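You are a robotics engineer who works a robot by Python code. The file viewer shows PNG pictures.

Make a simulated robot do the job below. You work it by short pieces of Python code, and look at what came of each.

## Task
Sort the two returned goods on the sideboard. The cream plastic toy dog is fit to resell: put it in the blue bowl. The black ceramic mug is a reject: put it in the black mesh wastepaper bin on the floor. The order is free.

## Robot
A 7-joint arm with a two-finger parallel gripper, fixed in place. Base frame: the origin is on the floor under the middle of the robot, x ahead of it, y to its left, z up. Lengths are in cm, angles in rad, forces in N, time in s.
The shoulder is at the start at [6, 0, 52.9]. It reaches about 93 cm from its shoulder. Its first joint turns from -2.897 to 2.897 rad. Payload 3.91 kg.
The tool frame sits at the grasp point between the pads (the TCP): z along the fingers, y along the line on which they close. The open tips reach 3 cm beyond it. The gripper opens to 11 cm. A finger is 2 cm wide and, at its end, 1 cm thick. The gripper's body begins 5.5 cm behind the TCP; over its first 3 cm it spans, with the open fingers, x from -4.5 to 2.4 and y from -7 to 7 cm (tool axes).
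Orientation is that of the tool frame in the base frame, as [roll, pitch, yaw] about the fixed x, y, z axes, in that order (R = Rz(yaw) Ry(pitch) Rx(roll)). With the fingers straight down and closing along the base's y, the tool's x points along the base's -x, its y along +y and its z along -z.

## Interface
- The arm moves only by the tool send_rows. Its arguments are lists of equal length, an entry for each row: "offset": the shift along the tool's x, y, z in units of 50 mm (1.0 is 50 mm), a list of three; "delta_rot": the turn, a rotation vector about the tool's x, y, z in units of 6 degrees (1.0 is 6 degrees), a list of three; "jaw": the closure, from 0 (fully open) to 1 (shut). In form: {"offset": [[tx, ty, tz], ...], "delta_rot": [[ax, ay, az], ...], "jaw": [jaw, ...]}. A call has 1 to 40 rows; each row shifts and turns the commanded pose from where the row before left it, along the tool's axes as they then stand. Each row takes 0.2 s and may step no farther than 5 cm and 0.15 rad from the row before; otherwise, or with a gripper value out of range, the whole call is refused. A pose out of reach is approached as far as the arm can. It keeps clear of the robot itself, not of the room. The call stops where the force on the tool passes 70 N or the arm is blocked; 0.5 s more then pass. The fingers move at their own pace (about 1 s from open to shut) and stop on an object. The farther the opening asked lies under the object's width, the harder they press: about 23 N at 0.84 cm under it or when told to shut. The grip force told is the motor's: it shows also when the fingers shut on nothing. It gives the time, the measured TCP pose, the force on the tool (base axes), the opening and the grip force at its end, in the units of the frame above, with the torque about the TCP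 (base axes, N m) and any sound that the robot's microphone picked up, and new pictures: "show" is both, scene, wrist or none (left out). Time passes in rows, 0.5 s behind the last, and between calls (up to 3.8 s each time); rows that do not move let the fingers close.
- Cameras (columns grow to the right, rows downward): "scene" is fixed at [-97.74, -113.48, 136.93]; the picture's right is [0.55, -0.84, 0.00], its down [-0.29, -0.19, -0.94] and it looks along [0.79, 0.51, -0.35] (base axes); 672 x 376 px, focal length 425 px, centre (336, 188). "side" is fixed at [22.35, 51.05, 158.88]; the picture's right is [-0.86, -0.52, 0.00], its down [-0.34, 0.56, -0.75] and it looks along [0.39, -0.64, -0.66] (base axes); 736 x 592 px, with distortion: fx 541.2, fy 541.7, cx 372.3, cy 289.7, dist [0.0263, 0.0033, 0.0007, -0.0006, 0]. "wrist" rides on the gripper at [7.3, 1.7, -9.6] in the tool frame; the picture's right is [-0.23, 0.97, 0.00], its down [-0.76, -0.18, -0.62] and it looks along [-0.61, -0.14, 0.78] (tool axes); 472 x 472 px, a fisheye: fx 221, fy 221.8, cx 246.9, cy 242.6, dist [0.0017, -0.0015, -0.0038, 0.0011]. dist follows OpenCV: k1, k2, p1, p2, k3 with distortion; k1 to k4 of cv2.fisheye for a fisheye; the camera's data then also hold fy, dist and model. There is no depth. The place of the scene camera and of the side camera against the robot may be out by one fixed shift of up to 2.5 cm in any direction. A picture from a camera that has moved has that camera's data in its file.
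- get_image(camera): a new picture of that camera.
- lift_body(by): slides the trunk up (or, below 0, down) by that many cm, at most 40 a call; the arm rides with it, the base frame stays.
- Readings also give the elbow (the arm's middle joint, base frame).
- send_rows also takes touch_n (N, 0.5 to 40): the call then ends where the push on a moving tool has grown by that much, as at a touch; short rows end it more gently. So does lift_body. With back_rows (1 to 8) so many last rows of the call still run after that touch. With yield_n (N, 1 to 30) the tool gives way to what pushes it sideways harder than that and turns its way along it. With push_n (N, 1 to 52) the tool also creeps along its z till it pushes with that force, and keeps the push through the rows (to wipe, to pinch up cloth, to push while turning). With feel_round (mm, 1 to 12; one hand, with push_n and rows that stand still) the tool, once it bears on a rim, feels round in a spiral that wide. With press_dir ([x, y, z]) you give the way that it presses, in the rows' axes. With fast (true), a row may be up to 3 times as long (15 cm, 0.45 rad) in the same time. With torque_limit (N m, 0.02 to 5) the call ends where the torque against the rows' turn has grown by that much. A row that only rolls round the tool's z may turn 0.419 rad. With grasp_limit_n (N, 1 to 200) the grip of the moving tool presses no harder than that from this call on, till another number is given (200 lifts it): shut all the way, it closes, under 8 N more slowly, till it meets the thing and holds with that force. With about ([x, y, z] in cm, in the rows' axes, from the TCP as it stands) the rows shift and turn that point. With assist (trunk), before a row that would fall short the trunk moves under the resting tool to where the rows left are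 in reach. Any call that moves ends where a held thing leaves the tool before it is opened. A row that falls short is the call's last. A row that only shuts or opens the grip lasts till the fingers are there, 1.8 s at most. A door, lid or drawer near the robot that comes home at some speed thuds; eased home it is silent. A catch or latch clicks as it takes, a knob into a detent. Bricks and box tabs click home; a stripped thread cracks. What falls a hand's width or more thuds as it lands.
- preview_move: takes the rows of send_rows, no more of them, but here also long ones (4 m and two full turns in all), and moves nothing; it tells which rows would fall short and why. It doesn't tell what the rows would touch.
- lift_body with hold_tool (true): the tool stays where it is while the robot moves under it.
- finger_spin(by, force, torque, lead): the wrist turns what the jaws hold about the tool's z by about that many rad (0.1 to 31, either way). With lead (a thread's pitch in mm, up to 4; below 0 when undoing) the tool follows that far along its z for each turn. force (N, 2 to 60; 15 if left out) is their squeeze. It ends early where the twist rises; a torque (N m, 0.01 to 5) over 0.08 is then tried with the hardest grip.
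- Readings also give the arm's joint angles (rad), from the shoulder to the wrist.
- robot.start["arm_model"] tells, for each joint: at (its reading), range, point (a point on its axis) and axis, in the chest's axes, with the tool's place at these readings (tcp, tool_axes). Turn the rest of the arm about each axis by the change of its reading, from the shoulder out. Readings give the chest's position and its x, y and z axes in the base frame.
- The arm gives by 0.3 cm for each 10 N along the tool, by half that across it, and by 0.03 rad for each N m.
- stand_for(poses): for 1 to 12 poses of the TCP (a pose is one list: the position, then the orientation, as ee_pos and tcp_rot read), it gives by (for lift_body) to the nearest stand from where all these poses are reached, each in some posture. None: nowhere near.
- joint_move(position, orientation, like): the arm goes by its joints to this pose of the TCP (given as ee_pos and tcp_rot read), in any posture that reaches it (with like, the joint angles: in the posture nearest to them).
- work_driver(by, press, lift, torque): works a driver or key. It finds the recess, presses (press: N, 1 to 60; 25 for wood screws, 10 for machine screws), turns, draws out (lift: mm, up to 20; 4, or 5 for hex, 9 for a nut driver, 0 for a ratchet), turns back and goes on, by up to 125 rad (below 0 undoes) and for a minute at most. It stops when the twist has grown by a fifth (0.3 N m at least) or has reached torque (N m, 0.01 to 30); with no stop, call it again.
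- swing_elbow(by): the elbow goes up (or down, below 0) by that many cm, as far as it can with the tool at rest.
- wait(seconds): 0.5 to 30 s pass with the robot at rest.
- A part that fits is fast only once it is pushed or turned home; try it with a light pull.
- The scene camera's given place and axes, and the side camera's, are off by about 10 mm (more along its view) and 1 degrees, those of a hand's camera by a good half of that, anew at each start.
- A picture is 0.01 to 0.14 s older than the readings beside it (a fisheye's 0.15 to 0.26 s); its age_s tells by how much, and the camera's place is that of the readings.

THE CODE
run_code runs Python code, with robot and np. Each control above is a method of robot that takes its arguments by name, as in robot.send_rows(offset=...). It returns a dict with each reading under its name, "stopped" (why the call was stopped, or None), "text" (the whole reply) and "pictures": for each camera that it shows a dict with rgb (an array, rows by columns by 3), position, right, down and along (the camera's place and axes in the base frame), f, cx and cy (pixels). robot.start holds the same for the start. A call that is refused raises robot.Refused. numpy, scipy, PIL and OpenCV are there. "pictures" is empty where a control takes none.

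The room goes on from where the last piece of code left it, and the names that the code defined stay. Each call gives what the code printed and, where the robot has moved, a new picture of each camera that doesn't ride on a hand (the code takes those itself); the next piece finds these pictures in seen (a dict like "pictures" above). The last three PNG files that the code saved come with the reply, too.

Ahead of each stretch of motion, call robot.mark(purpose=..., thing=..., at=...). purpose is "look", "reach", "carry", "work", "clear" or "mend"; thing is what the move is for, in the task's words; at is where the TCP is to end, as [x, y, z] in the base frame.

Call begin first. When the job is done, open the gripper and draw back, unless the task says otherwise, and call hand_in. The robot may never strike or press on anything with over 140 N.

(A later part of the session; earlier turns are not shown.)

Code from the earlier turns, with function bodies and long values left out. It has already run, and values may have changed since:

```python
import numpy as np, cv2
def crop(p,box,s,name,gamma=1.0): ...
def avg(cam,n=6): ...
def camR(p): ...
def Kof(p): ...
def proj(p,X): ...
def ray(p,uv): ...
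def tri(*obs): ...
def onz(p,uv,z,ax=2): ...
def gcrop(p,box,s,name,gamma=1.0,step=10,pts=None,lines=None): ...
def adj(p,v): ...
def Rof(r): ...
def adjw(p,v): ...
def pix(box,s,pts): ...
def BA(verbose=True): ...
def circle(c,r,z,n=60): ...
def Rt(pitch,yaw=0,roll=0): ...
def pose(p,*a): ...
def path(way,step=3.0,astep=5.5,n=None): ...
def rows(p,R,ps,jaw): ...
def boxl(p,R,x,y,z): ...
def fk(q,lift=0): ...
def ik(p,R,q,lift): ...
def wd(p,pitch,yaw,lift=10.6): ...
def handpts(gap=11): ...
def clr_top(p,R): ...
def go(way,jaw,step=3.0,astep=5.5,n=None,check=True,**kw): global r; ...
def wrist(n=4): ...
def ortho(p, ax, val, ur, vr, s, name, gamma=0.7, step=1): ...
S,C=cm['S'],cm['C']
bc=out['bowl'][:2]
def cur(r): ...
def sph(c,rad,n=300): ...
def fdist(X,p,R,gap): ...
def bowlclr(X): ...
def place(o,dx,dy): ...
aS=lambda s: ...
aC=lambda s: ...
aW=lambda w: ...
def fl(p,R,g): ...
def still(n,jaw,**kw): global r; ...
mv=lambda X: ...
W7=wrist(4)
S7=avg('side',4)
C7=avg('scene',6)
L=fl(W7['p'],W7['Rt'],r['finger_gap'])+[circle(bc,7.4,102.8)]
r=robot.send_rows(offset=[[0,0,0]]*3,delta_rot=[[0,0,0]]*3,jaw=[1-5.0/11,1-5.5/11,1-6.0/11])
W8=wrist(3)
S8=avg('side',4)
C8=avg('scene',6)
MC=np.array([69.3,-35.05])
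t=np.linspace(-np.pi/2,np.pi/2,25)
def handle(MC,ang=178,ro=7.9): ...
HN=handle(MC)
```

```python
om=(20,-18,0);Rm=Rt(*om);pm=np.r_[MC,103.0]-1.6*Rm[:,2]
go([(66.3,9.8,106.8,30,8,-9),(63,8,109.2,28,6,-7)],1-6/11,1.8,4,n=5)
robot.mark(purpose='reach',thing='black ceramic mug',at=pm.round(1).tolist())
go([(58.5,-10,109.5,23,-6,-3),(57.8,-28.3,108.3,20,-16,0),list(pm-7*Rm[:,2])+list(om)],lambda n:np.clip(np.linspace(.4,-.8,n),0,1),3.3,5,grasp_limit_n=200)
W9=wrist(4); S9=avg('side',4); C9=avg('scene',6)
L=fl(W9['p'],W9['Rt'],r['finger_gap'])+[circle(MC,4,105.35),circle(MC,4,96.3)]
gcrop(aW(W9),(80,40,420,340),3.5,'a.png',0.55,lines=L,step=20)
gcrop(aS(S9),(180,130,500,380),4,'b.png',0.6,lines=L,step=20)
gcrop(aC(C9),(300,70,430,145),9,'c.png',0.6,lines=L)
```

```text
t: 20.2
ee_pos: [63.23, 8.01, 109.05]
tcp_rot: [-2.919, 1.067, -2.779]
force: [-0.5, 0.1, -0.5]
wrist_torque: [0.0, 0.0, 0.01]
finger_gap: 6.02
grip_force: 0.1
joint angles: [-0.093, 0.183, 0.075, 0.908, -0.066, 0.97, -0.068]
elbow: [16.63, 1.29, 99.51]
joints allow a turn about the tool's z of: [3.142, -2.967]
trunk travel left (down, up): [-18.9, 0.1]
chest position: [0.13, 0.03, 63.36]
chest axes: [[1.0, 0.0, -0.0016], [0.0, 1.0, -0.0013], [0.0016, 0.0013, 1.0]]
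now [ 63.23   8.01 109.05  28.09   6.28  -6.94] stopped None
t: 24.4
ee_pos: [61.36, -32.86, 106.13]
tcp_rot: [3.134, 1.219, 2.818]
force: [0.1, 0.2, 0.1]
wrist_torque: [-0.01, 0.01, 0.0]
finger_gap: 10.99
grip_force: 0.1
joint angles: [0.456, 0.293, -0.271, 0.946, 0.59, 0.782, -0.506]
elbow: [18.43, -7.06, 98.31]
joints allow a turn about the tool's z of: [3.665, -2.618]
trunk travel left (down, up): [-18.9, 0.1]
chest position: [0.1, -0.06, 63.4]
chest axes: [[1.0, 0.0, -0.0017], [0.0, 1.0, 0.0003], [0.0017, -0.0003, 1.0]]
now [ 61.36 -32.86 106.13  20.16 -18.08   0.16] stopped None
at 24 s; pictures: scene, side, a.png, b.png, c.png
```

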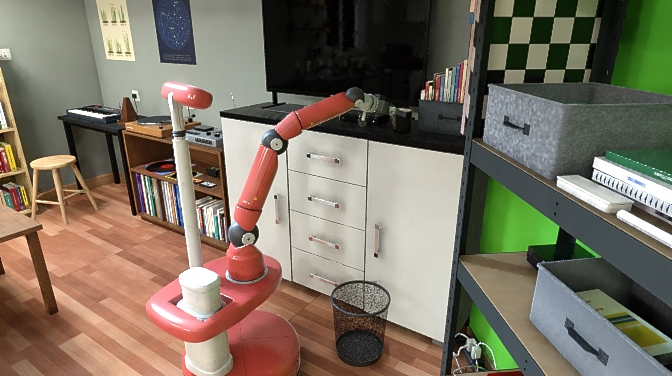

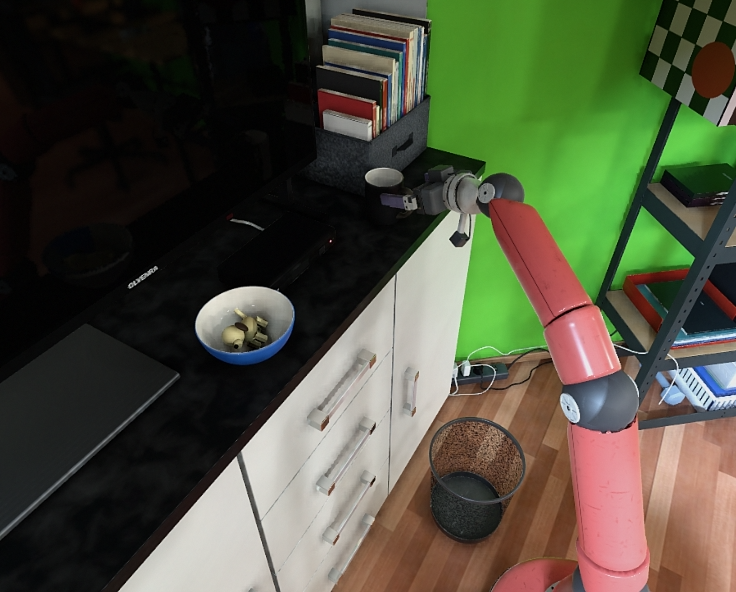

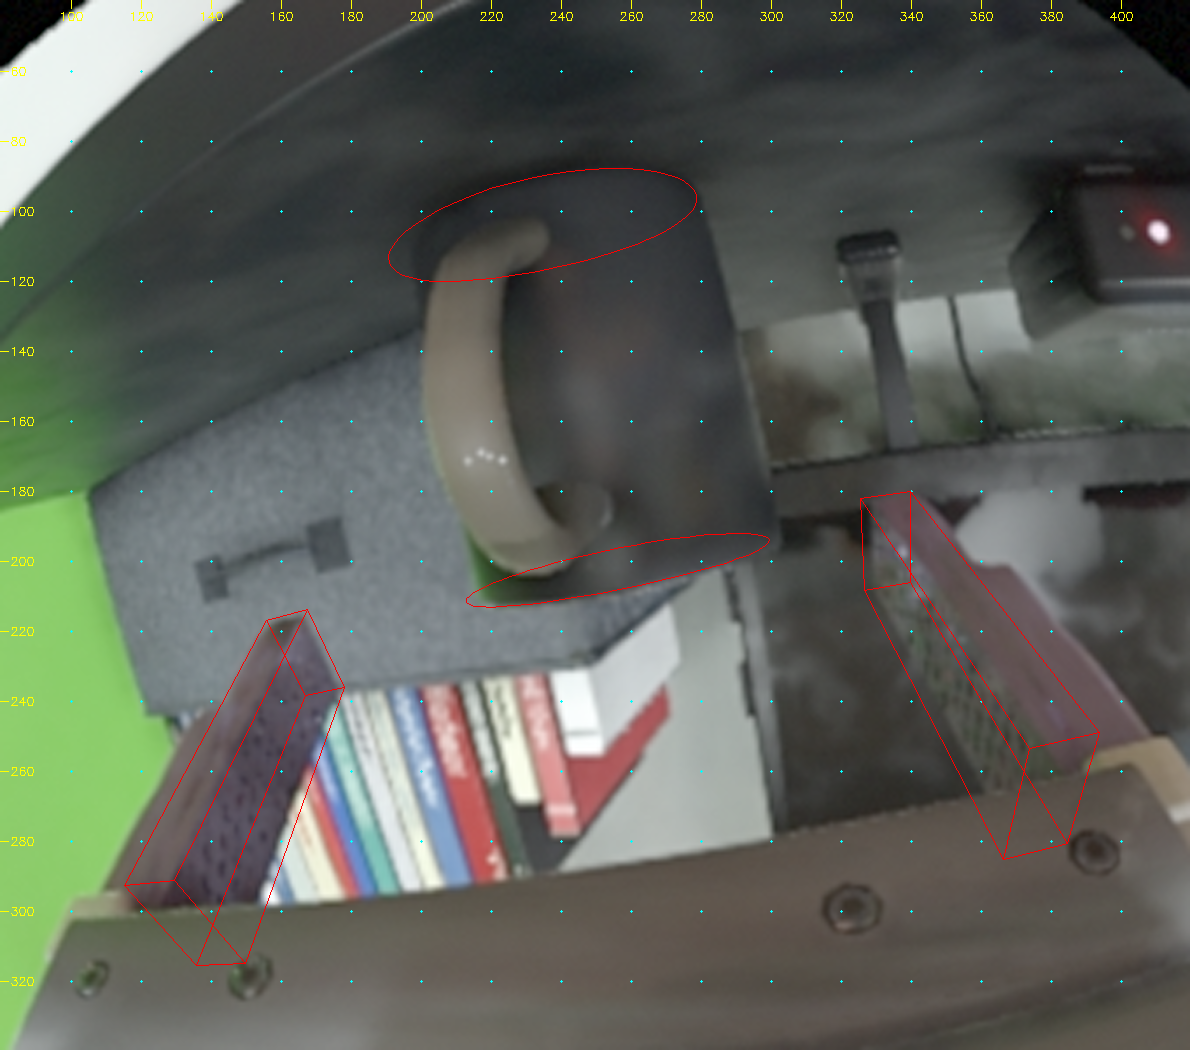

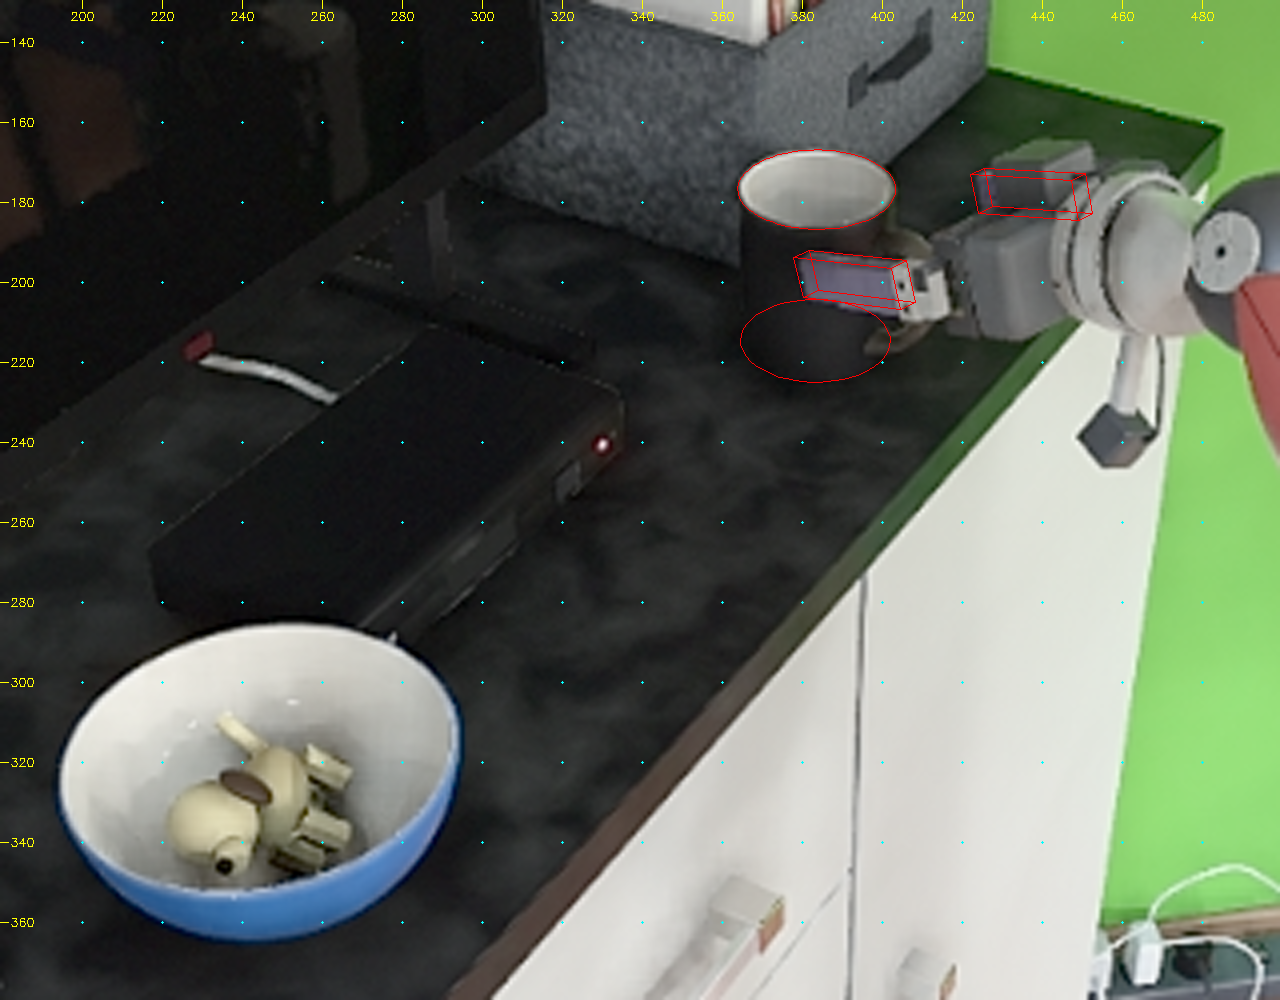

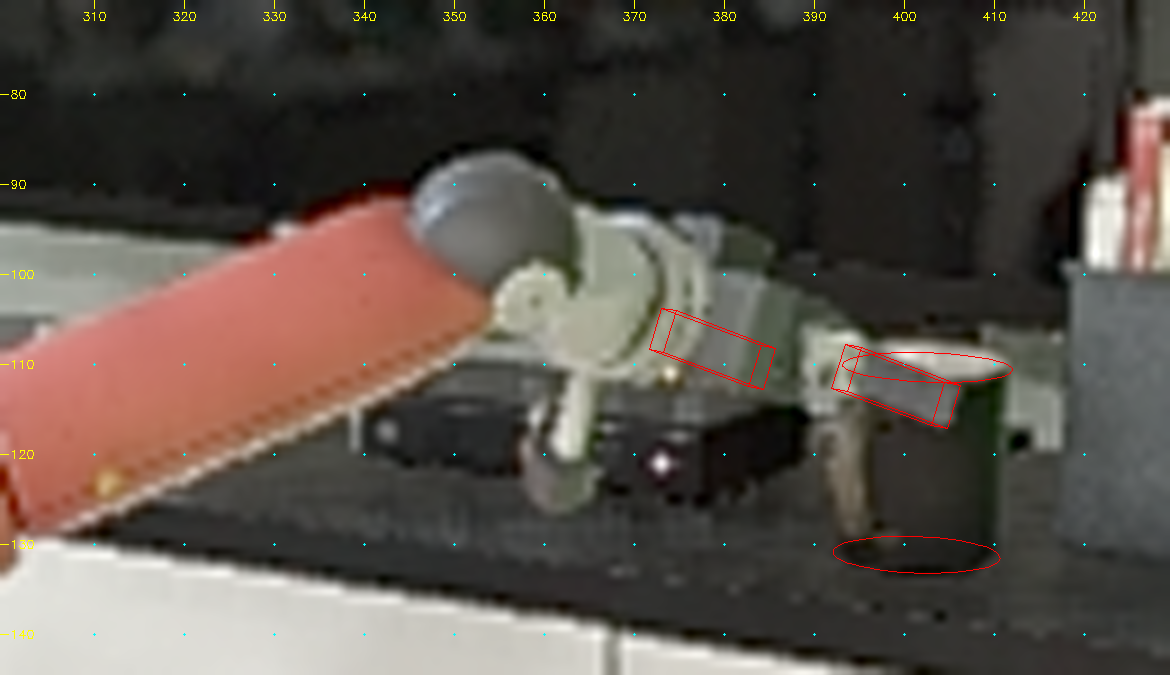

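```python
MC=np.array([69.25,-34.8]);pm=np.r_[MC,103.0]-1.55*Rm[:,2]
go([list(pm)+list(om)],0,1.0,4,touch_n=3)
W10=wrist(4); S10=avg('side',4); C10=avg('scene',6)
L=fl(W10['p'],W10['Rt'],r['finger_gap'])+[circle(MC,4,105.35),circle(MC,3.8,96.3)]
gcrop(aW(W10),(80,40,420,380),3,'a.png',0.55,lines=L,step=20)
gcrop(aS(S10),(340,150,460,250),9,'b.png',0.55,lines=L)
```

```text
t: 27.9
ee_pos: [67.84, -34.13, 103.54]
tcp_rot: [-3.137, 1.221, 2.835]
force: [0.8, -0.1, -0.2]
wrist_torque: [-0.01, 0.04, 0.0]
finger_gap: 10.99
grip_force: 0.1
joint angles: [0.454, 0.489, -0.269, 0.726, 0.581, 0.784, -0.445]
elbow: [24.18, -10.01, 94.87]
joints allow a turn about the tool's z of: [3.491, -2.793]
trunk travel left (down, up): [-18.9, 0.1]
chest position: [0.14, -0.07, 63.4]
chest axes: [[1.0, 0.0, -0.0024], [0.0, 1.0, 0.0005], [0.0024, -0.0005, 1.0]]
now [ 6.7840e+01 -3.4130e+01  1.0354e+02  2.0040e+01 -1.7850e+01 -1.0000e-01] stopped None
at 28 s; pictures: scene, side, a.png, b.png
```

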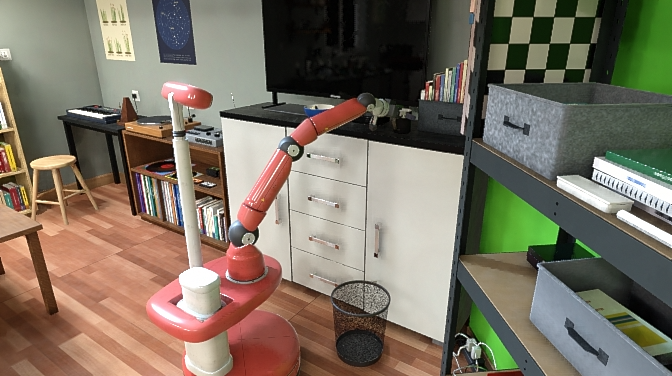

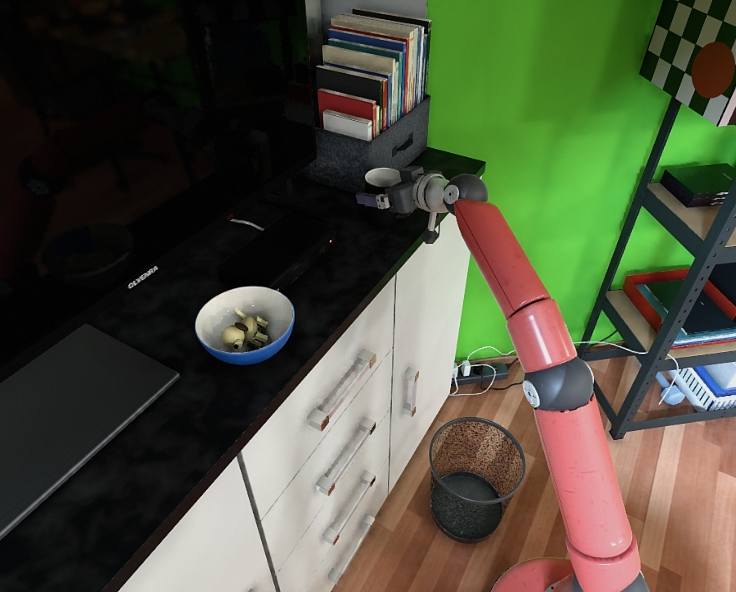

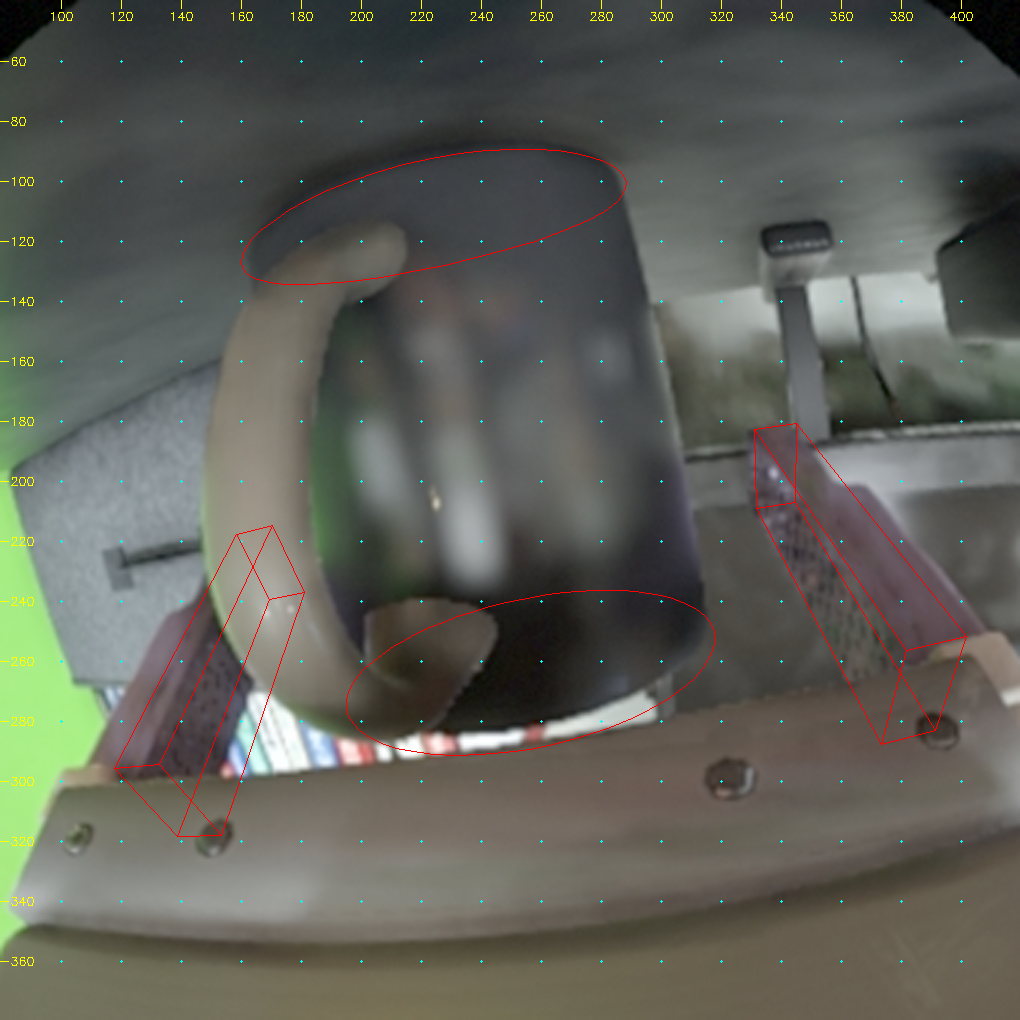

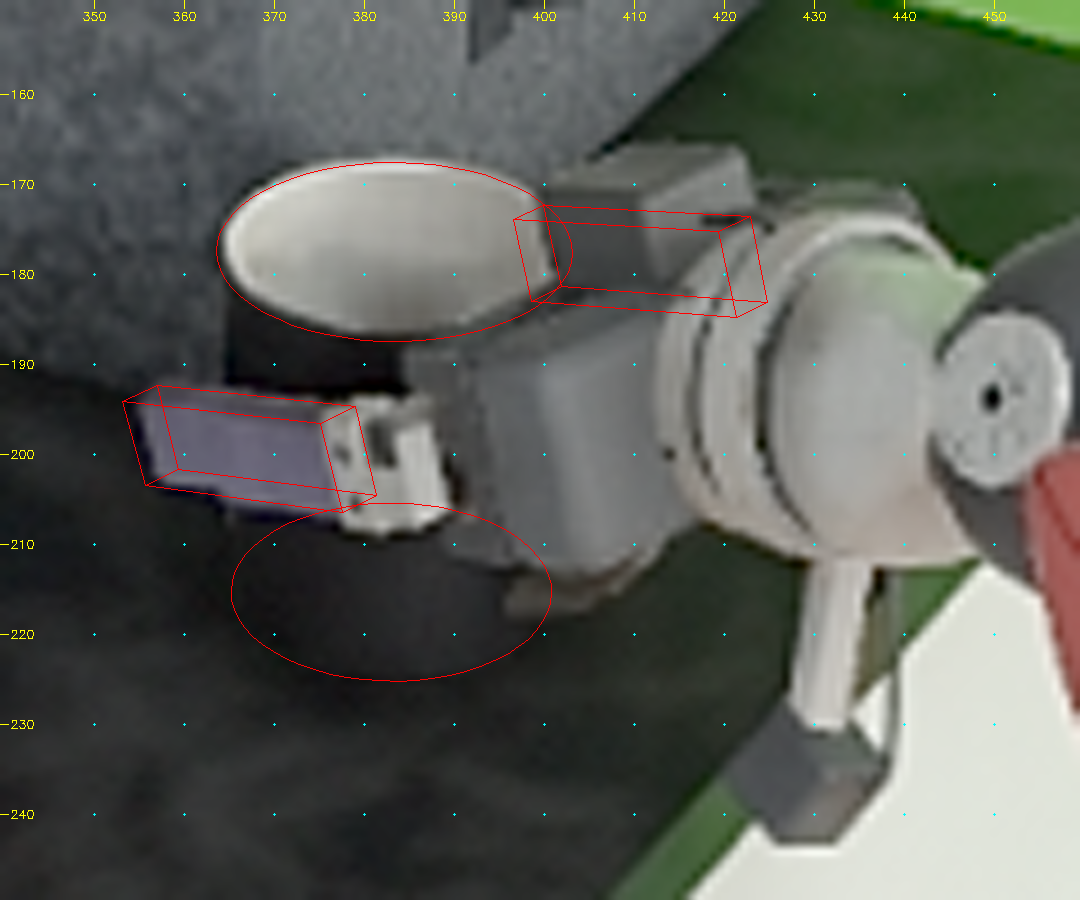

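```python
r=robot.send_rows(offset=[[0,-0.05,0],[0,0,0],[0,0,0],[0,0,0]],delta_rot=[[0,0,0]]*4,jaw=[.12,.22,1,1]); print(r['text'])
W11=wrist(3)
gcrop(aW(W11),(80,40,420,380),3,'a.png',0.55,step=20)
if 7.2<r['finger_gap']<8.3:
    robot.mark(purpose='carry',thing='black ceramic mug',at=[39,-34.3,7])
    c=cur(r)
    go([(c[0]-.5,c[1]+.2,c[2]+1.1,20,-18,0),(c[0]-2,c[1]+.8,c[2]+2.4,20,-18,0)],1,1.0,4,n=4)
    W12=wrist(3); S12=avg('side',4)
    gcrop(aW(W12),(80,40,420,380),3,'b.png',0.55,step=20)
    gcrop(aS(S12),(340,140,470,250),8,'c.png',0.55)
```

```text
t: 29.2
ee_pos: [67.79, -34.47, 103.51]
tcp_rot: [-3.133, 1.219, 2.836]
force: [0.1, 1.2, 0.2]
mean force: [0.45, 0.36, 0.13]
wrist_torque: [-0.01, -0.02, 0.0]
finger_gap: 7.89
grip_force: 22.3
joint angles: [0.461, 0.492, -0.267, 0.721, 0.585, 0.789, -0.45]
elbow: [24.26, -10.28, 94.65]
joints allow a turn about the tool's z of: [3.491, -2.793]
trunk travel left (down, up): [-18.9, 0.1]
chest position: [0.14, -0.06, 63.4]
chest axes: [[1.0, 0.0001, -0.0024], [-0.0001, 1.0, 0.0004], [0.0024, -0.0004, 1.0]]
t: 30.6
ee_pos: [65.82, -33.56, 105.67]
tcp_rot: [3.14, 1.226, 2.825]
force: [0.3, 0.7, -0.3]
wrist_torque: [-0.05, 0.03, -0.03]
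finger_gap: 8.05
grip_force: 0.0
joint angles: [0.459, 0.445, -0.272, 0.73, 0.572, 0.822, -0.433]
elbow: [22.82, -9.52, 95.79]
joints allow a turn about the tool's z of: [3.491, -2.793]
trunk travel left (down, up): [-18.9, 0.1]
chest position: [0.13, -0.07, 63.4]
chest axes: [[1.0, 0.0, -0.0022], [0.0, 1.0, 0.0005], [0.0022, -0.0005, 1.0]]
now [ 6.5820e+01 -3.3560e+01  1.0567e+02  1.9760e+01 -1.8040e+01  3.0000e-02] stopped None
at 31 s; pictures: scene, side, a.png, b.png, c.png
```

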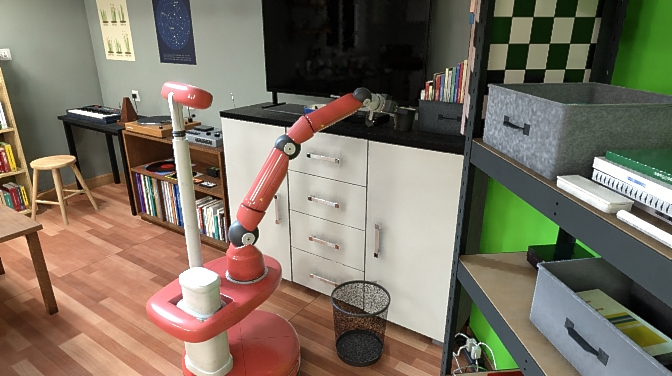

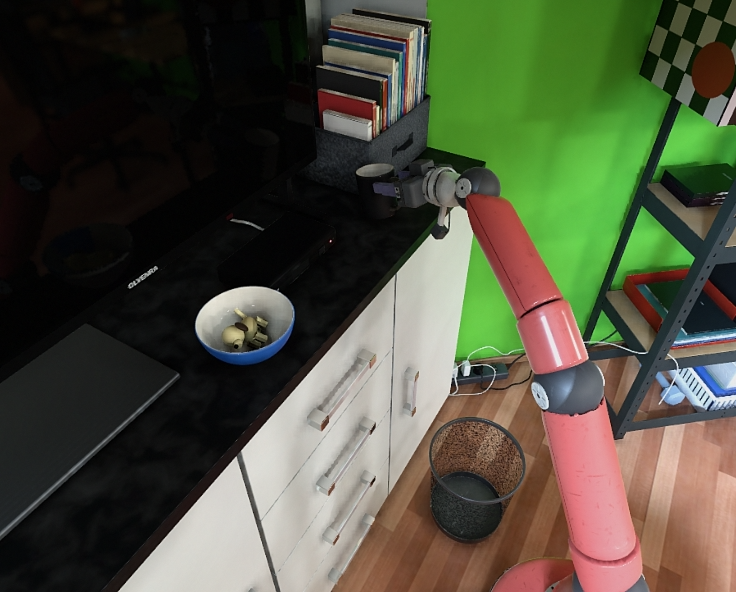

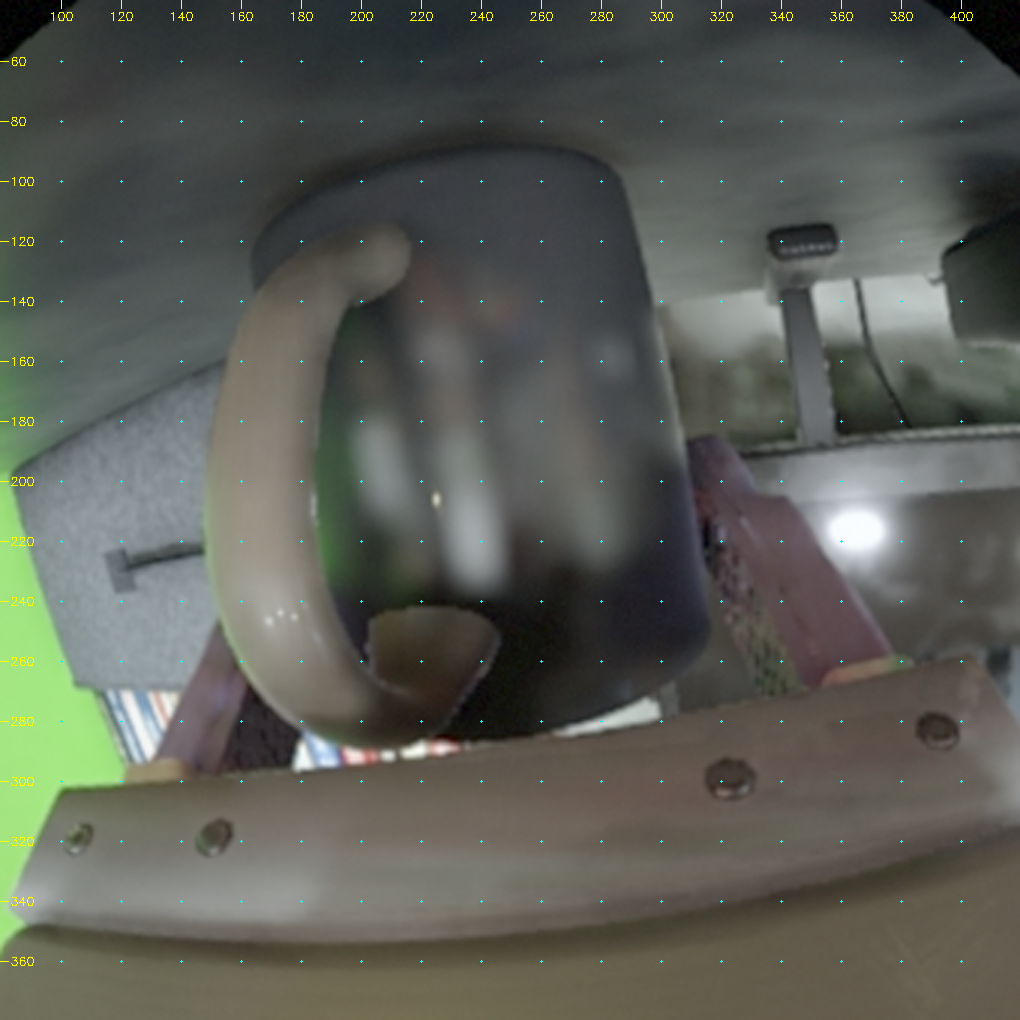

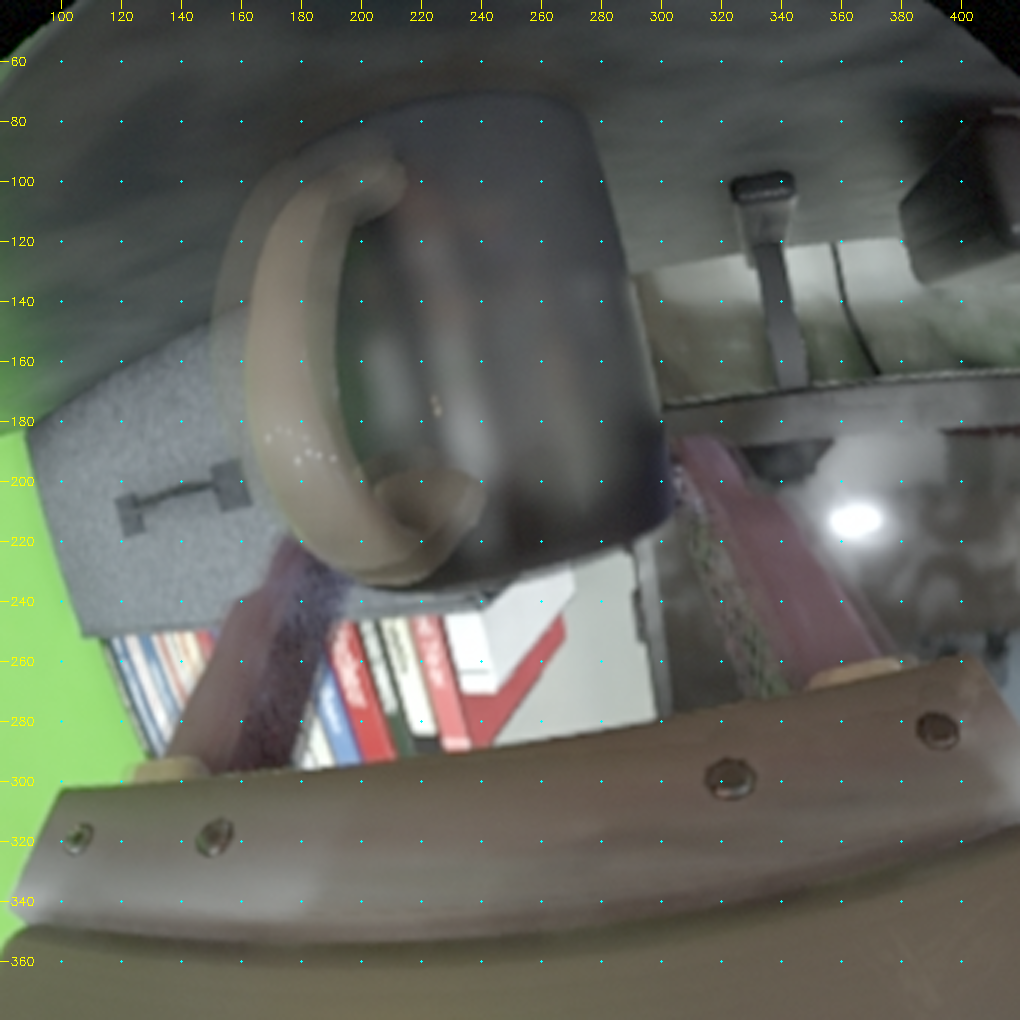

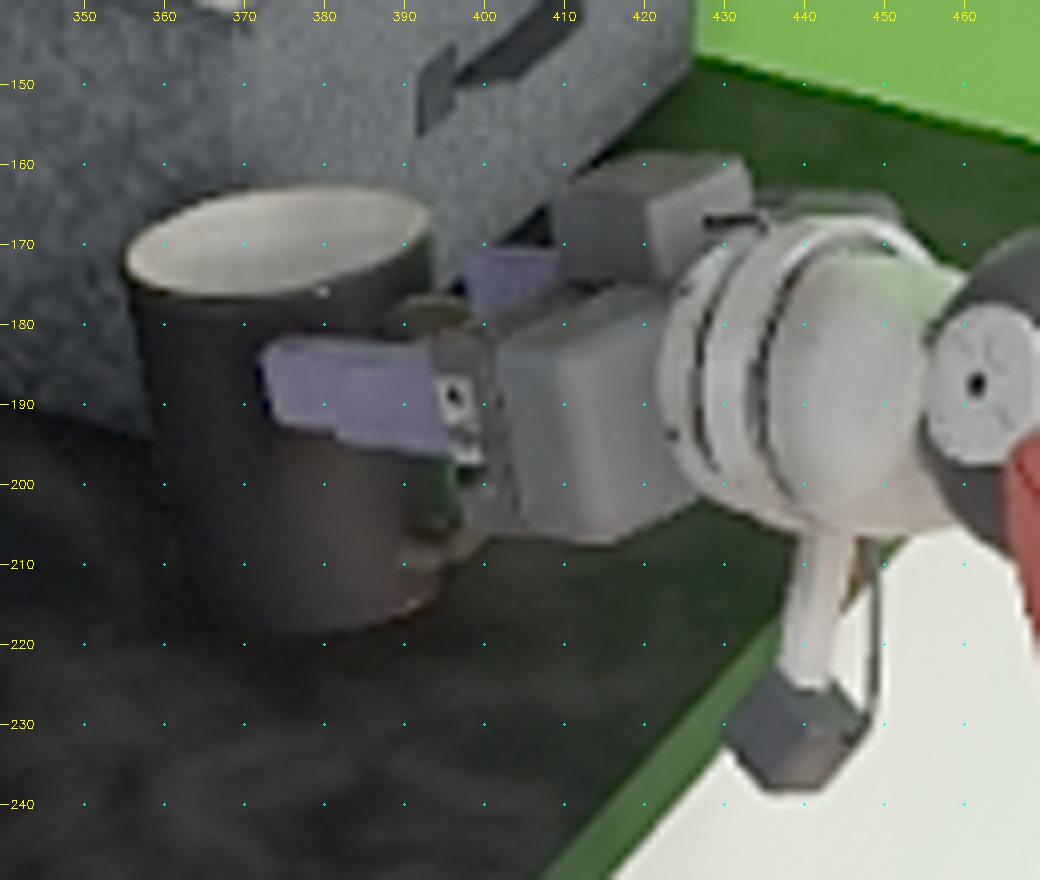

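```python
g=robot.get_image(camera='side'); print(g['text'],g.get('taken'))
W13=wrist(3); S13=avg('side',4); C13=avg('scene',4)
gcrop(aW(W13),(60,20,440,380),3,'a.png',0.55,step=20)
gcrop(aS(S13),(320,120,470,250),7,'b.png',0.55)
gcrop(aC(C13),(340,70,470,145),9,'c.png',0.6)
```

```text
taken
at 31 s; pictures: a.png, b.png, c.png
```

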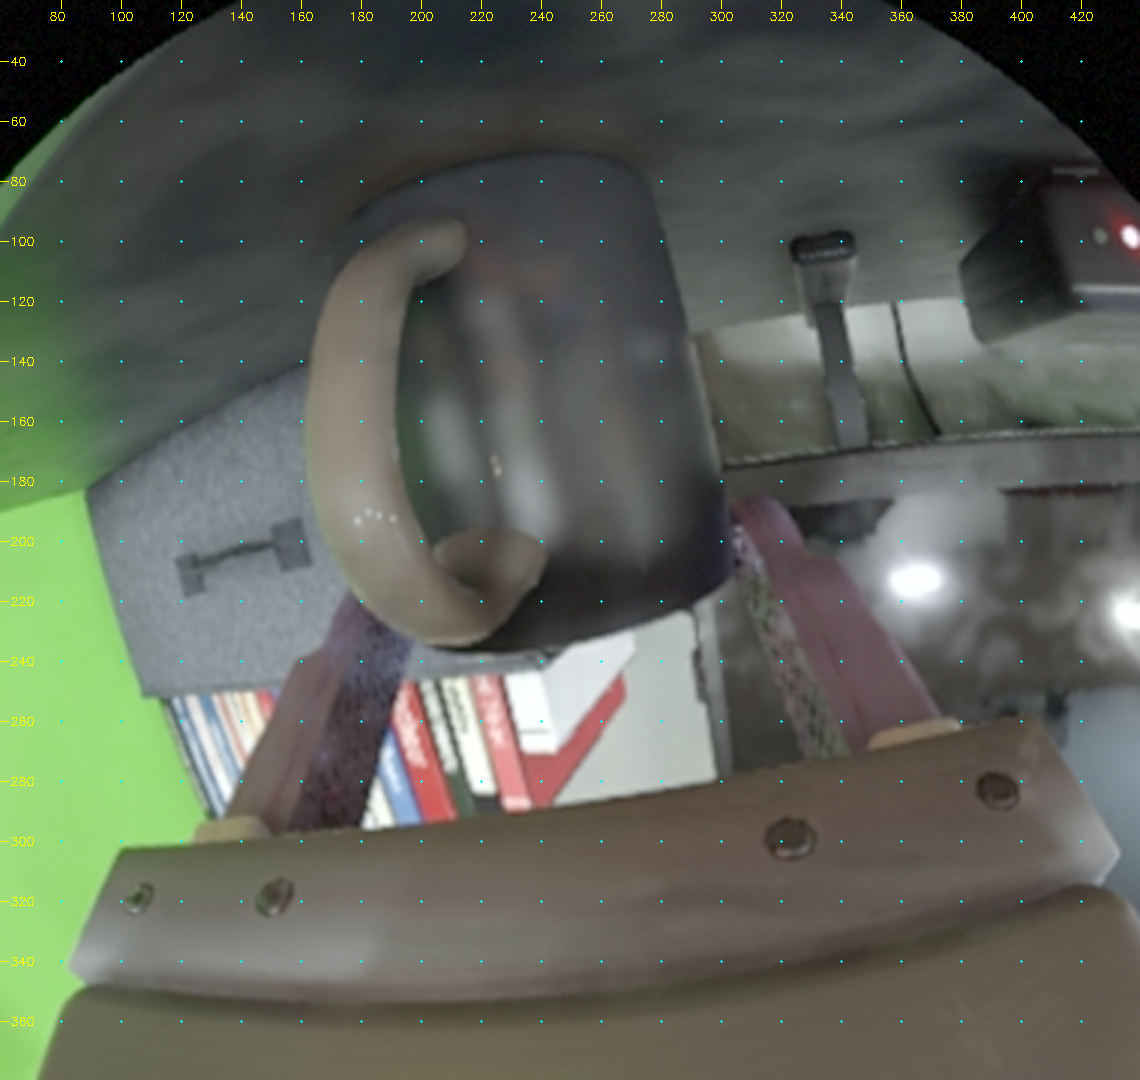

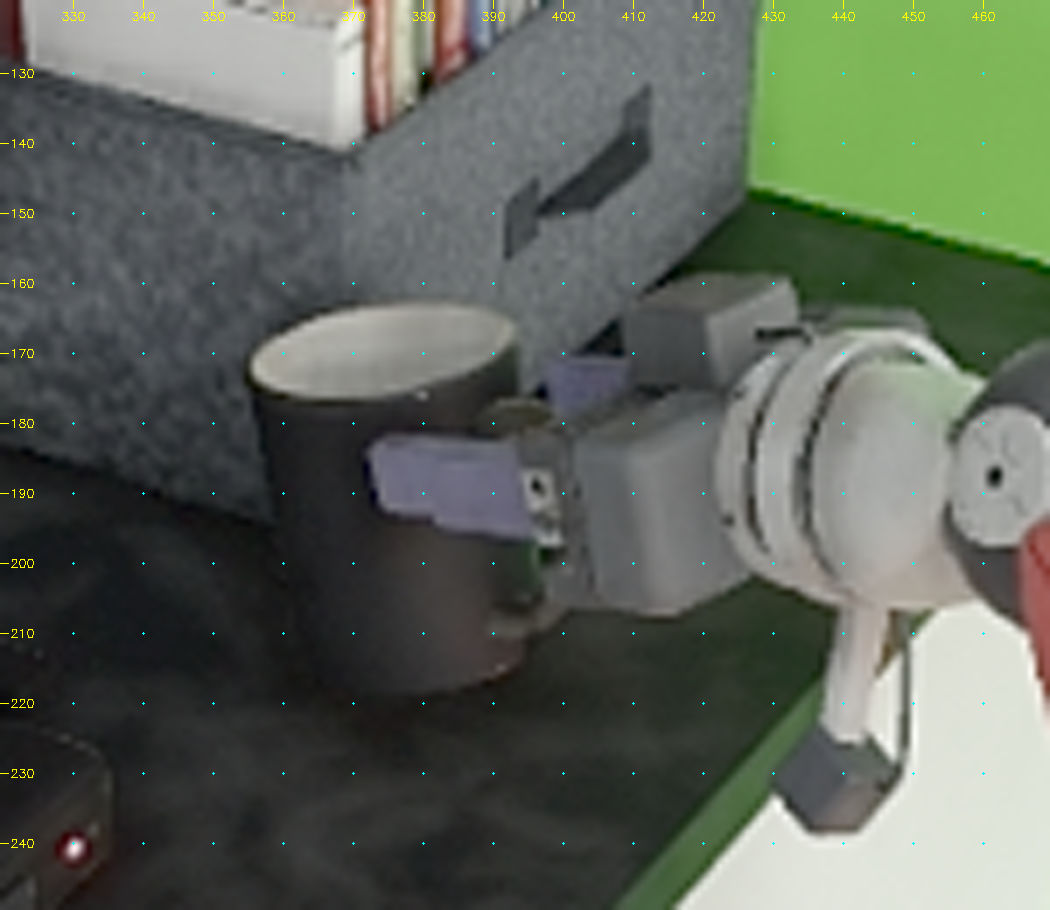

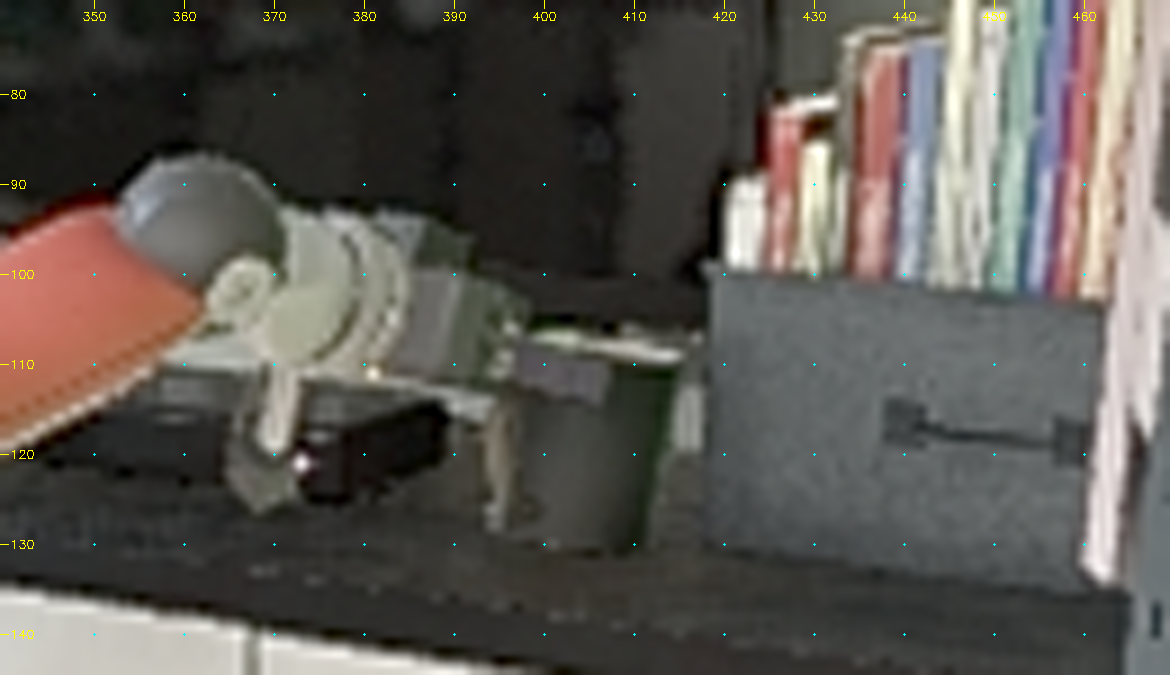

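```python
robot.mark(purpose='mend',thing='black ceramic mug',at=r['ee_pos'])
still(3,0)
W14=wrist(3); S14=avg('side',4); C14=avg('scene',4)
gcrop(aW(W14),(60,20,440,380),3,'a.png',0.55,step=20)
gcrop(aS(S14),(320,120,470,250),7,'b.png',0.55)
gcrop(aC(C14),(340,70,470,145),9,'c.png',0.6)
```

```text
t: 32.2
ee_pos: [65.86, -33.62, 105.8]
tcp_rot: [3.136, 1.222, 2.825]
force: [-0.1, -0.7, 0.9]
mean force: [-0.07, 0.05, 0.17]
wrist_torque: [0.0, 0.01, -0.02]
finger_gap: 10.98
grip_force: 0.1
joint angles: [0.464, 0.449, -0.272, 0.717, 0.574, 0.833, -0.431]
elbow: [22.94, -9.58, 95.74]
joints allow a turn about the tool's z of: [3.491, -2.793]
trunk travel left (down, up): [-18.9, 0.1]
chest position: [0.13, -0.07, 63.4]
chest axes: [[1.0, 0.0, -0.0021], [0.0, 1.0, 0.0005], [0.0021, -0.0005, 1.0]]
at 32 s; pictures: scene, side, a.png, b.png, c.png
```

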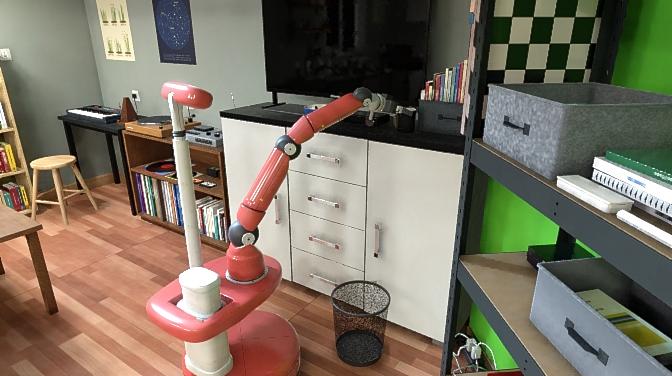

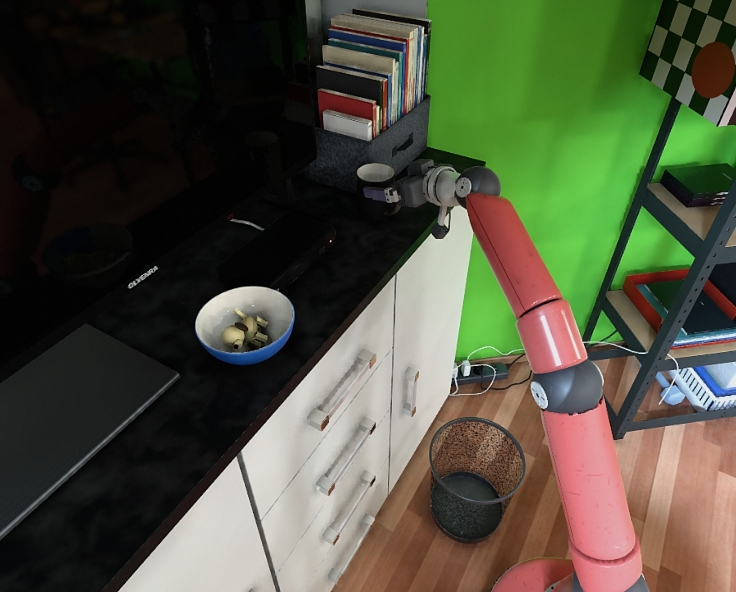

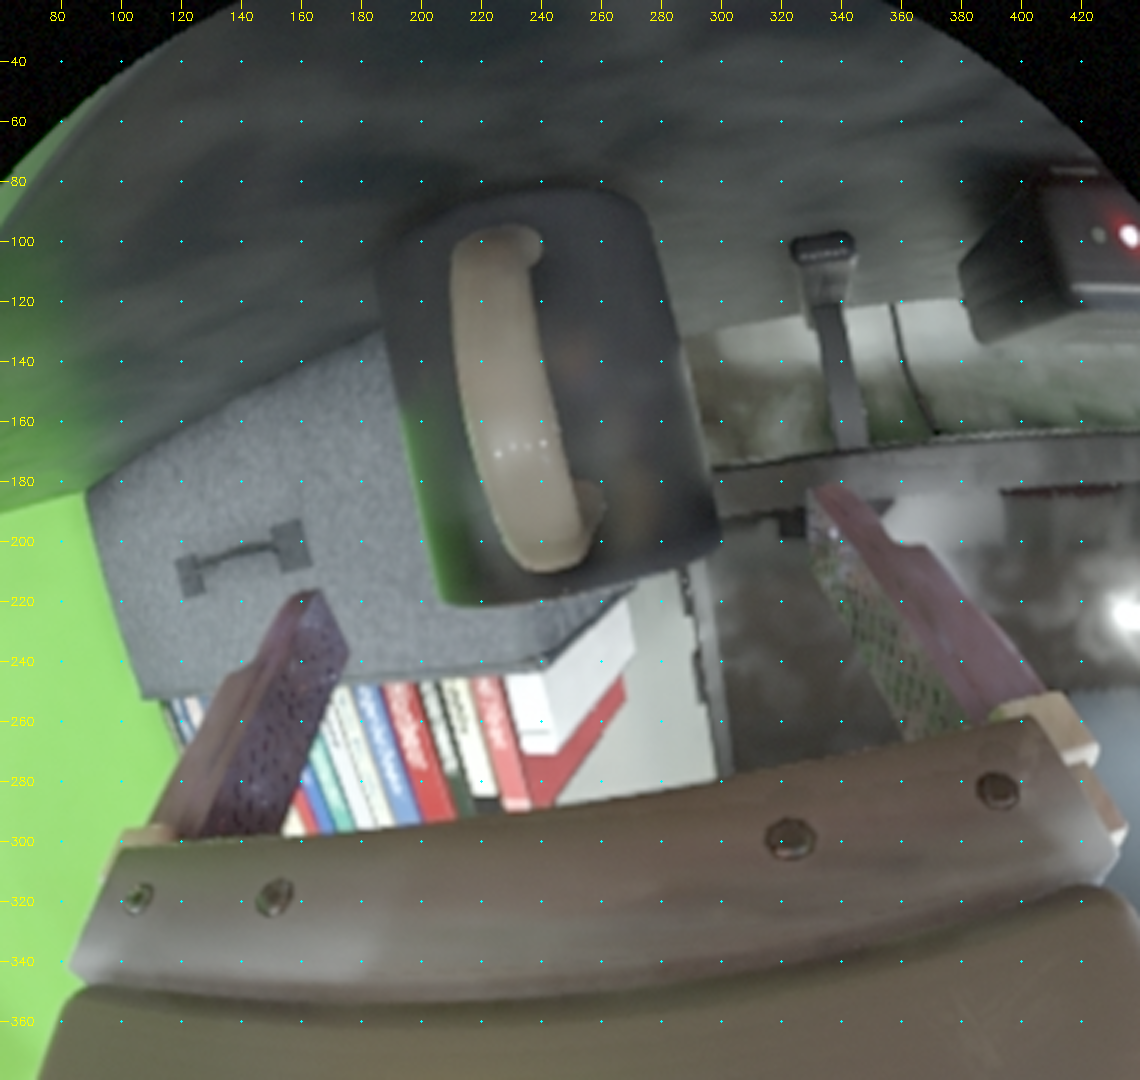

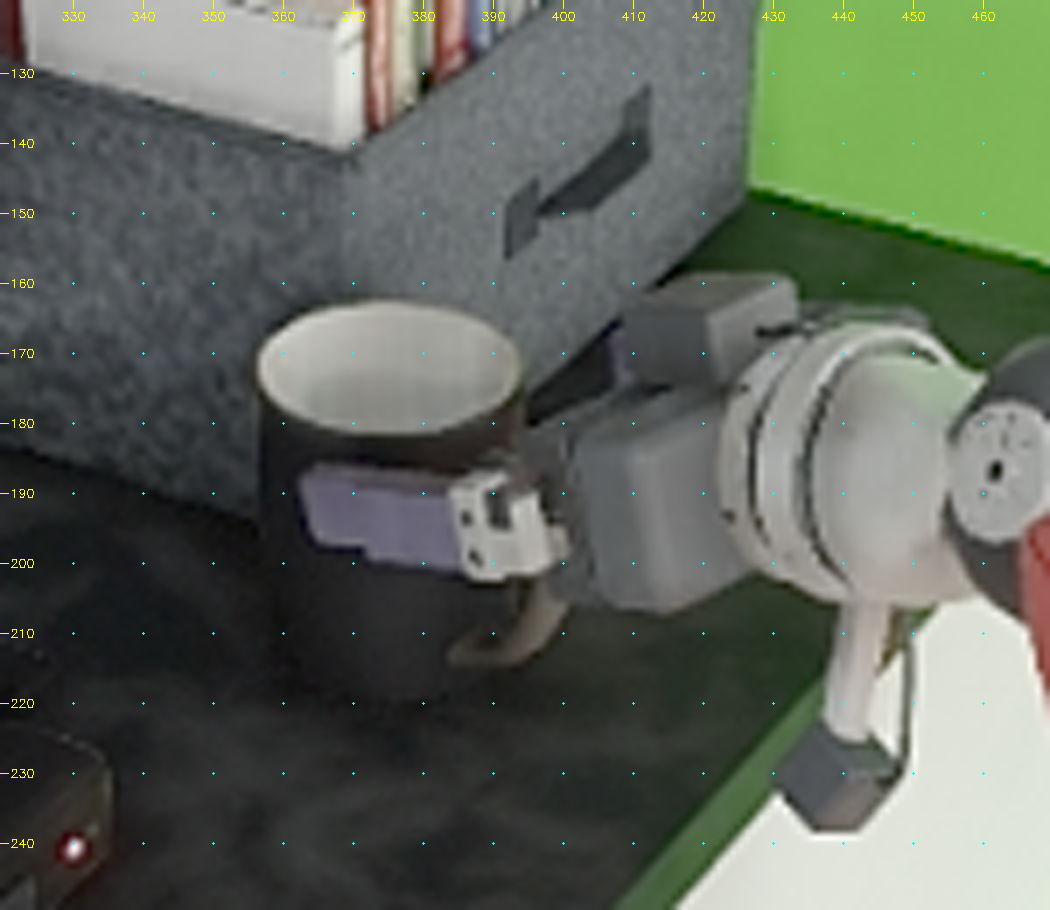

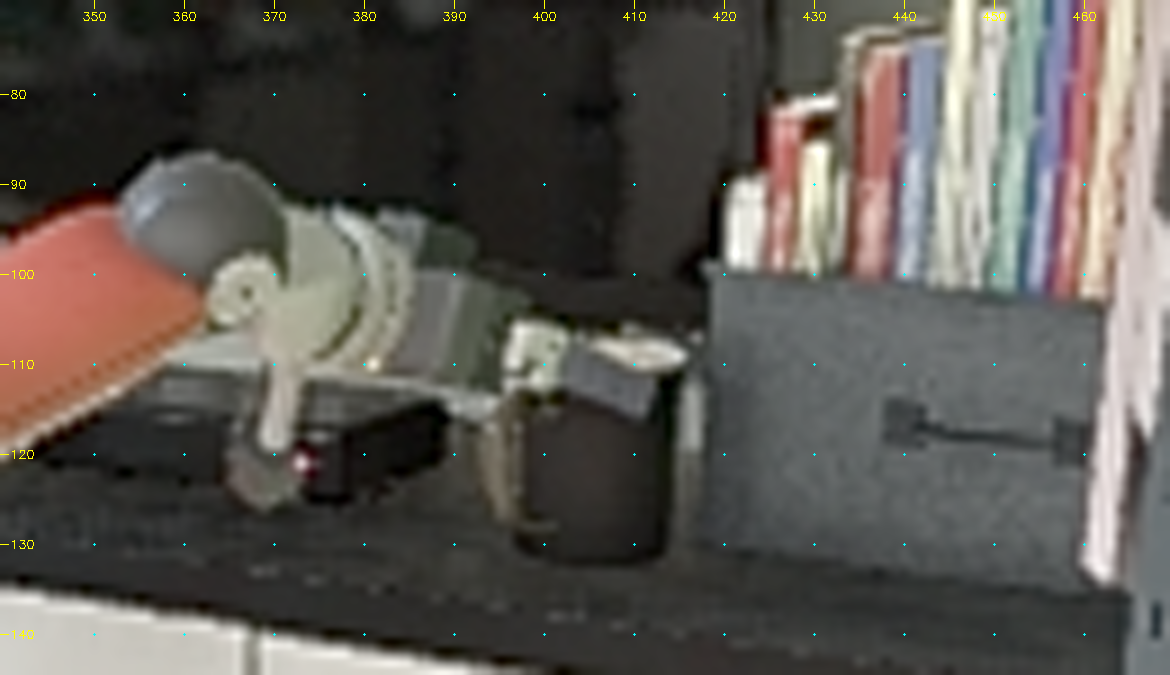

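```python
G=dict(W12);G['rgb']=3*W12['rgb']-2*W13['rgb']
gcrop(aW(G),(80,40,420,380),3,'a.png',0.55,step=20,lines=[circle((67.3,-34),4,105.2),circle((67.3,-34),3.8,96.3)])
print(onz(S,(375,172.2),105.3),onz(S,(383.8,176.9),105.3))
Wn=aW(W14)
def tang(p,a,b,rad=3.97):
    d1=ray(p,a)[:2];d2=ray(p,b)[:2];d1/=np.linalg.norm(d1);d2/=np.linalg.norm(d2);h=np.arccos(d1@d2)/2;m=(d1+d2)/np.linalg.norm(d1+d2)
    return p['position'][:2]+m*rad/np.sin(h)
print(tang(Wn,(204,210),(298.5,185)),tang(Wn,(194.5,165),(290,142)))
MC=onz(S,(375,172.2),105.3)[:2]
gcrop(Wn,(80,40,420,380),3,'b.png',0.55,step=20,lines=[circle(MC,4,105.2),circle(MC,3.8,96.3)]+fl(W14['p'],W14['Rt'],11))
d=ray(Wn,(231,168)); 
for s in np.arange(9,14,.5):
    X=Wn['position']+s*d; v=X[:2]-MC; print(X.round(1),np.linalg.norm(v).round(2),np.degrees(np.arctan2(v[1],v[0])).round(1))
print('box',tri((S,(369,142)),(C,(418.3,99.3)),(Wn,(241,241))))
```

```text
[ 71.79020104 -35.81373078 105.3       ] [ 69.27773282 -35.04314847 105.3       ]
[ 71.90703225 -35.5594912 ] [ 72.20271294 -35.62792035]
[ 63.3 -32.5 102. ] 9.14 158.9
[ 63.7 -32.7 102. ] 8.65 159.2
[ 64.2 -33.  102. ] 8.15 159.5
[ 64.6 -33.2 102. ] 7.65 159.9
[ 65.1 -33.4 102. ] 7.16 160.3
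[ 65.5 -33.6 102. ] 6.66 160.8
[ 66.  -33.8 101.9] 6.16 161.3
[ 66.4 -34.1 101.9] 5.67 162.0
[ 66.8 -34.3 101.9] 5.17 162.8
[ 67.3 -34.5 101.9] 4.68 163.7
box (array([ 75.39, -39.32, 109.52]), [array([-0.6,  0.3]), array([0. , 0.3]), array([-0.5,  1.6])])
at 32 s; pictures: a.png, b.png
```

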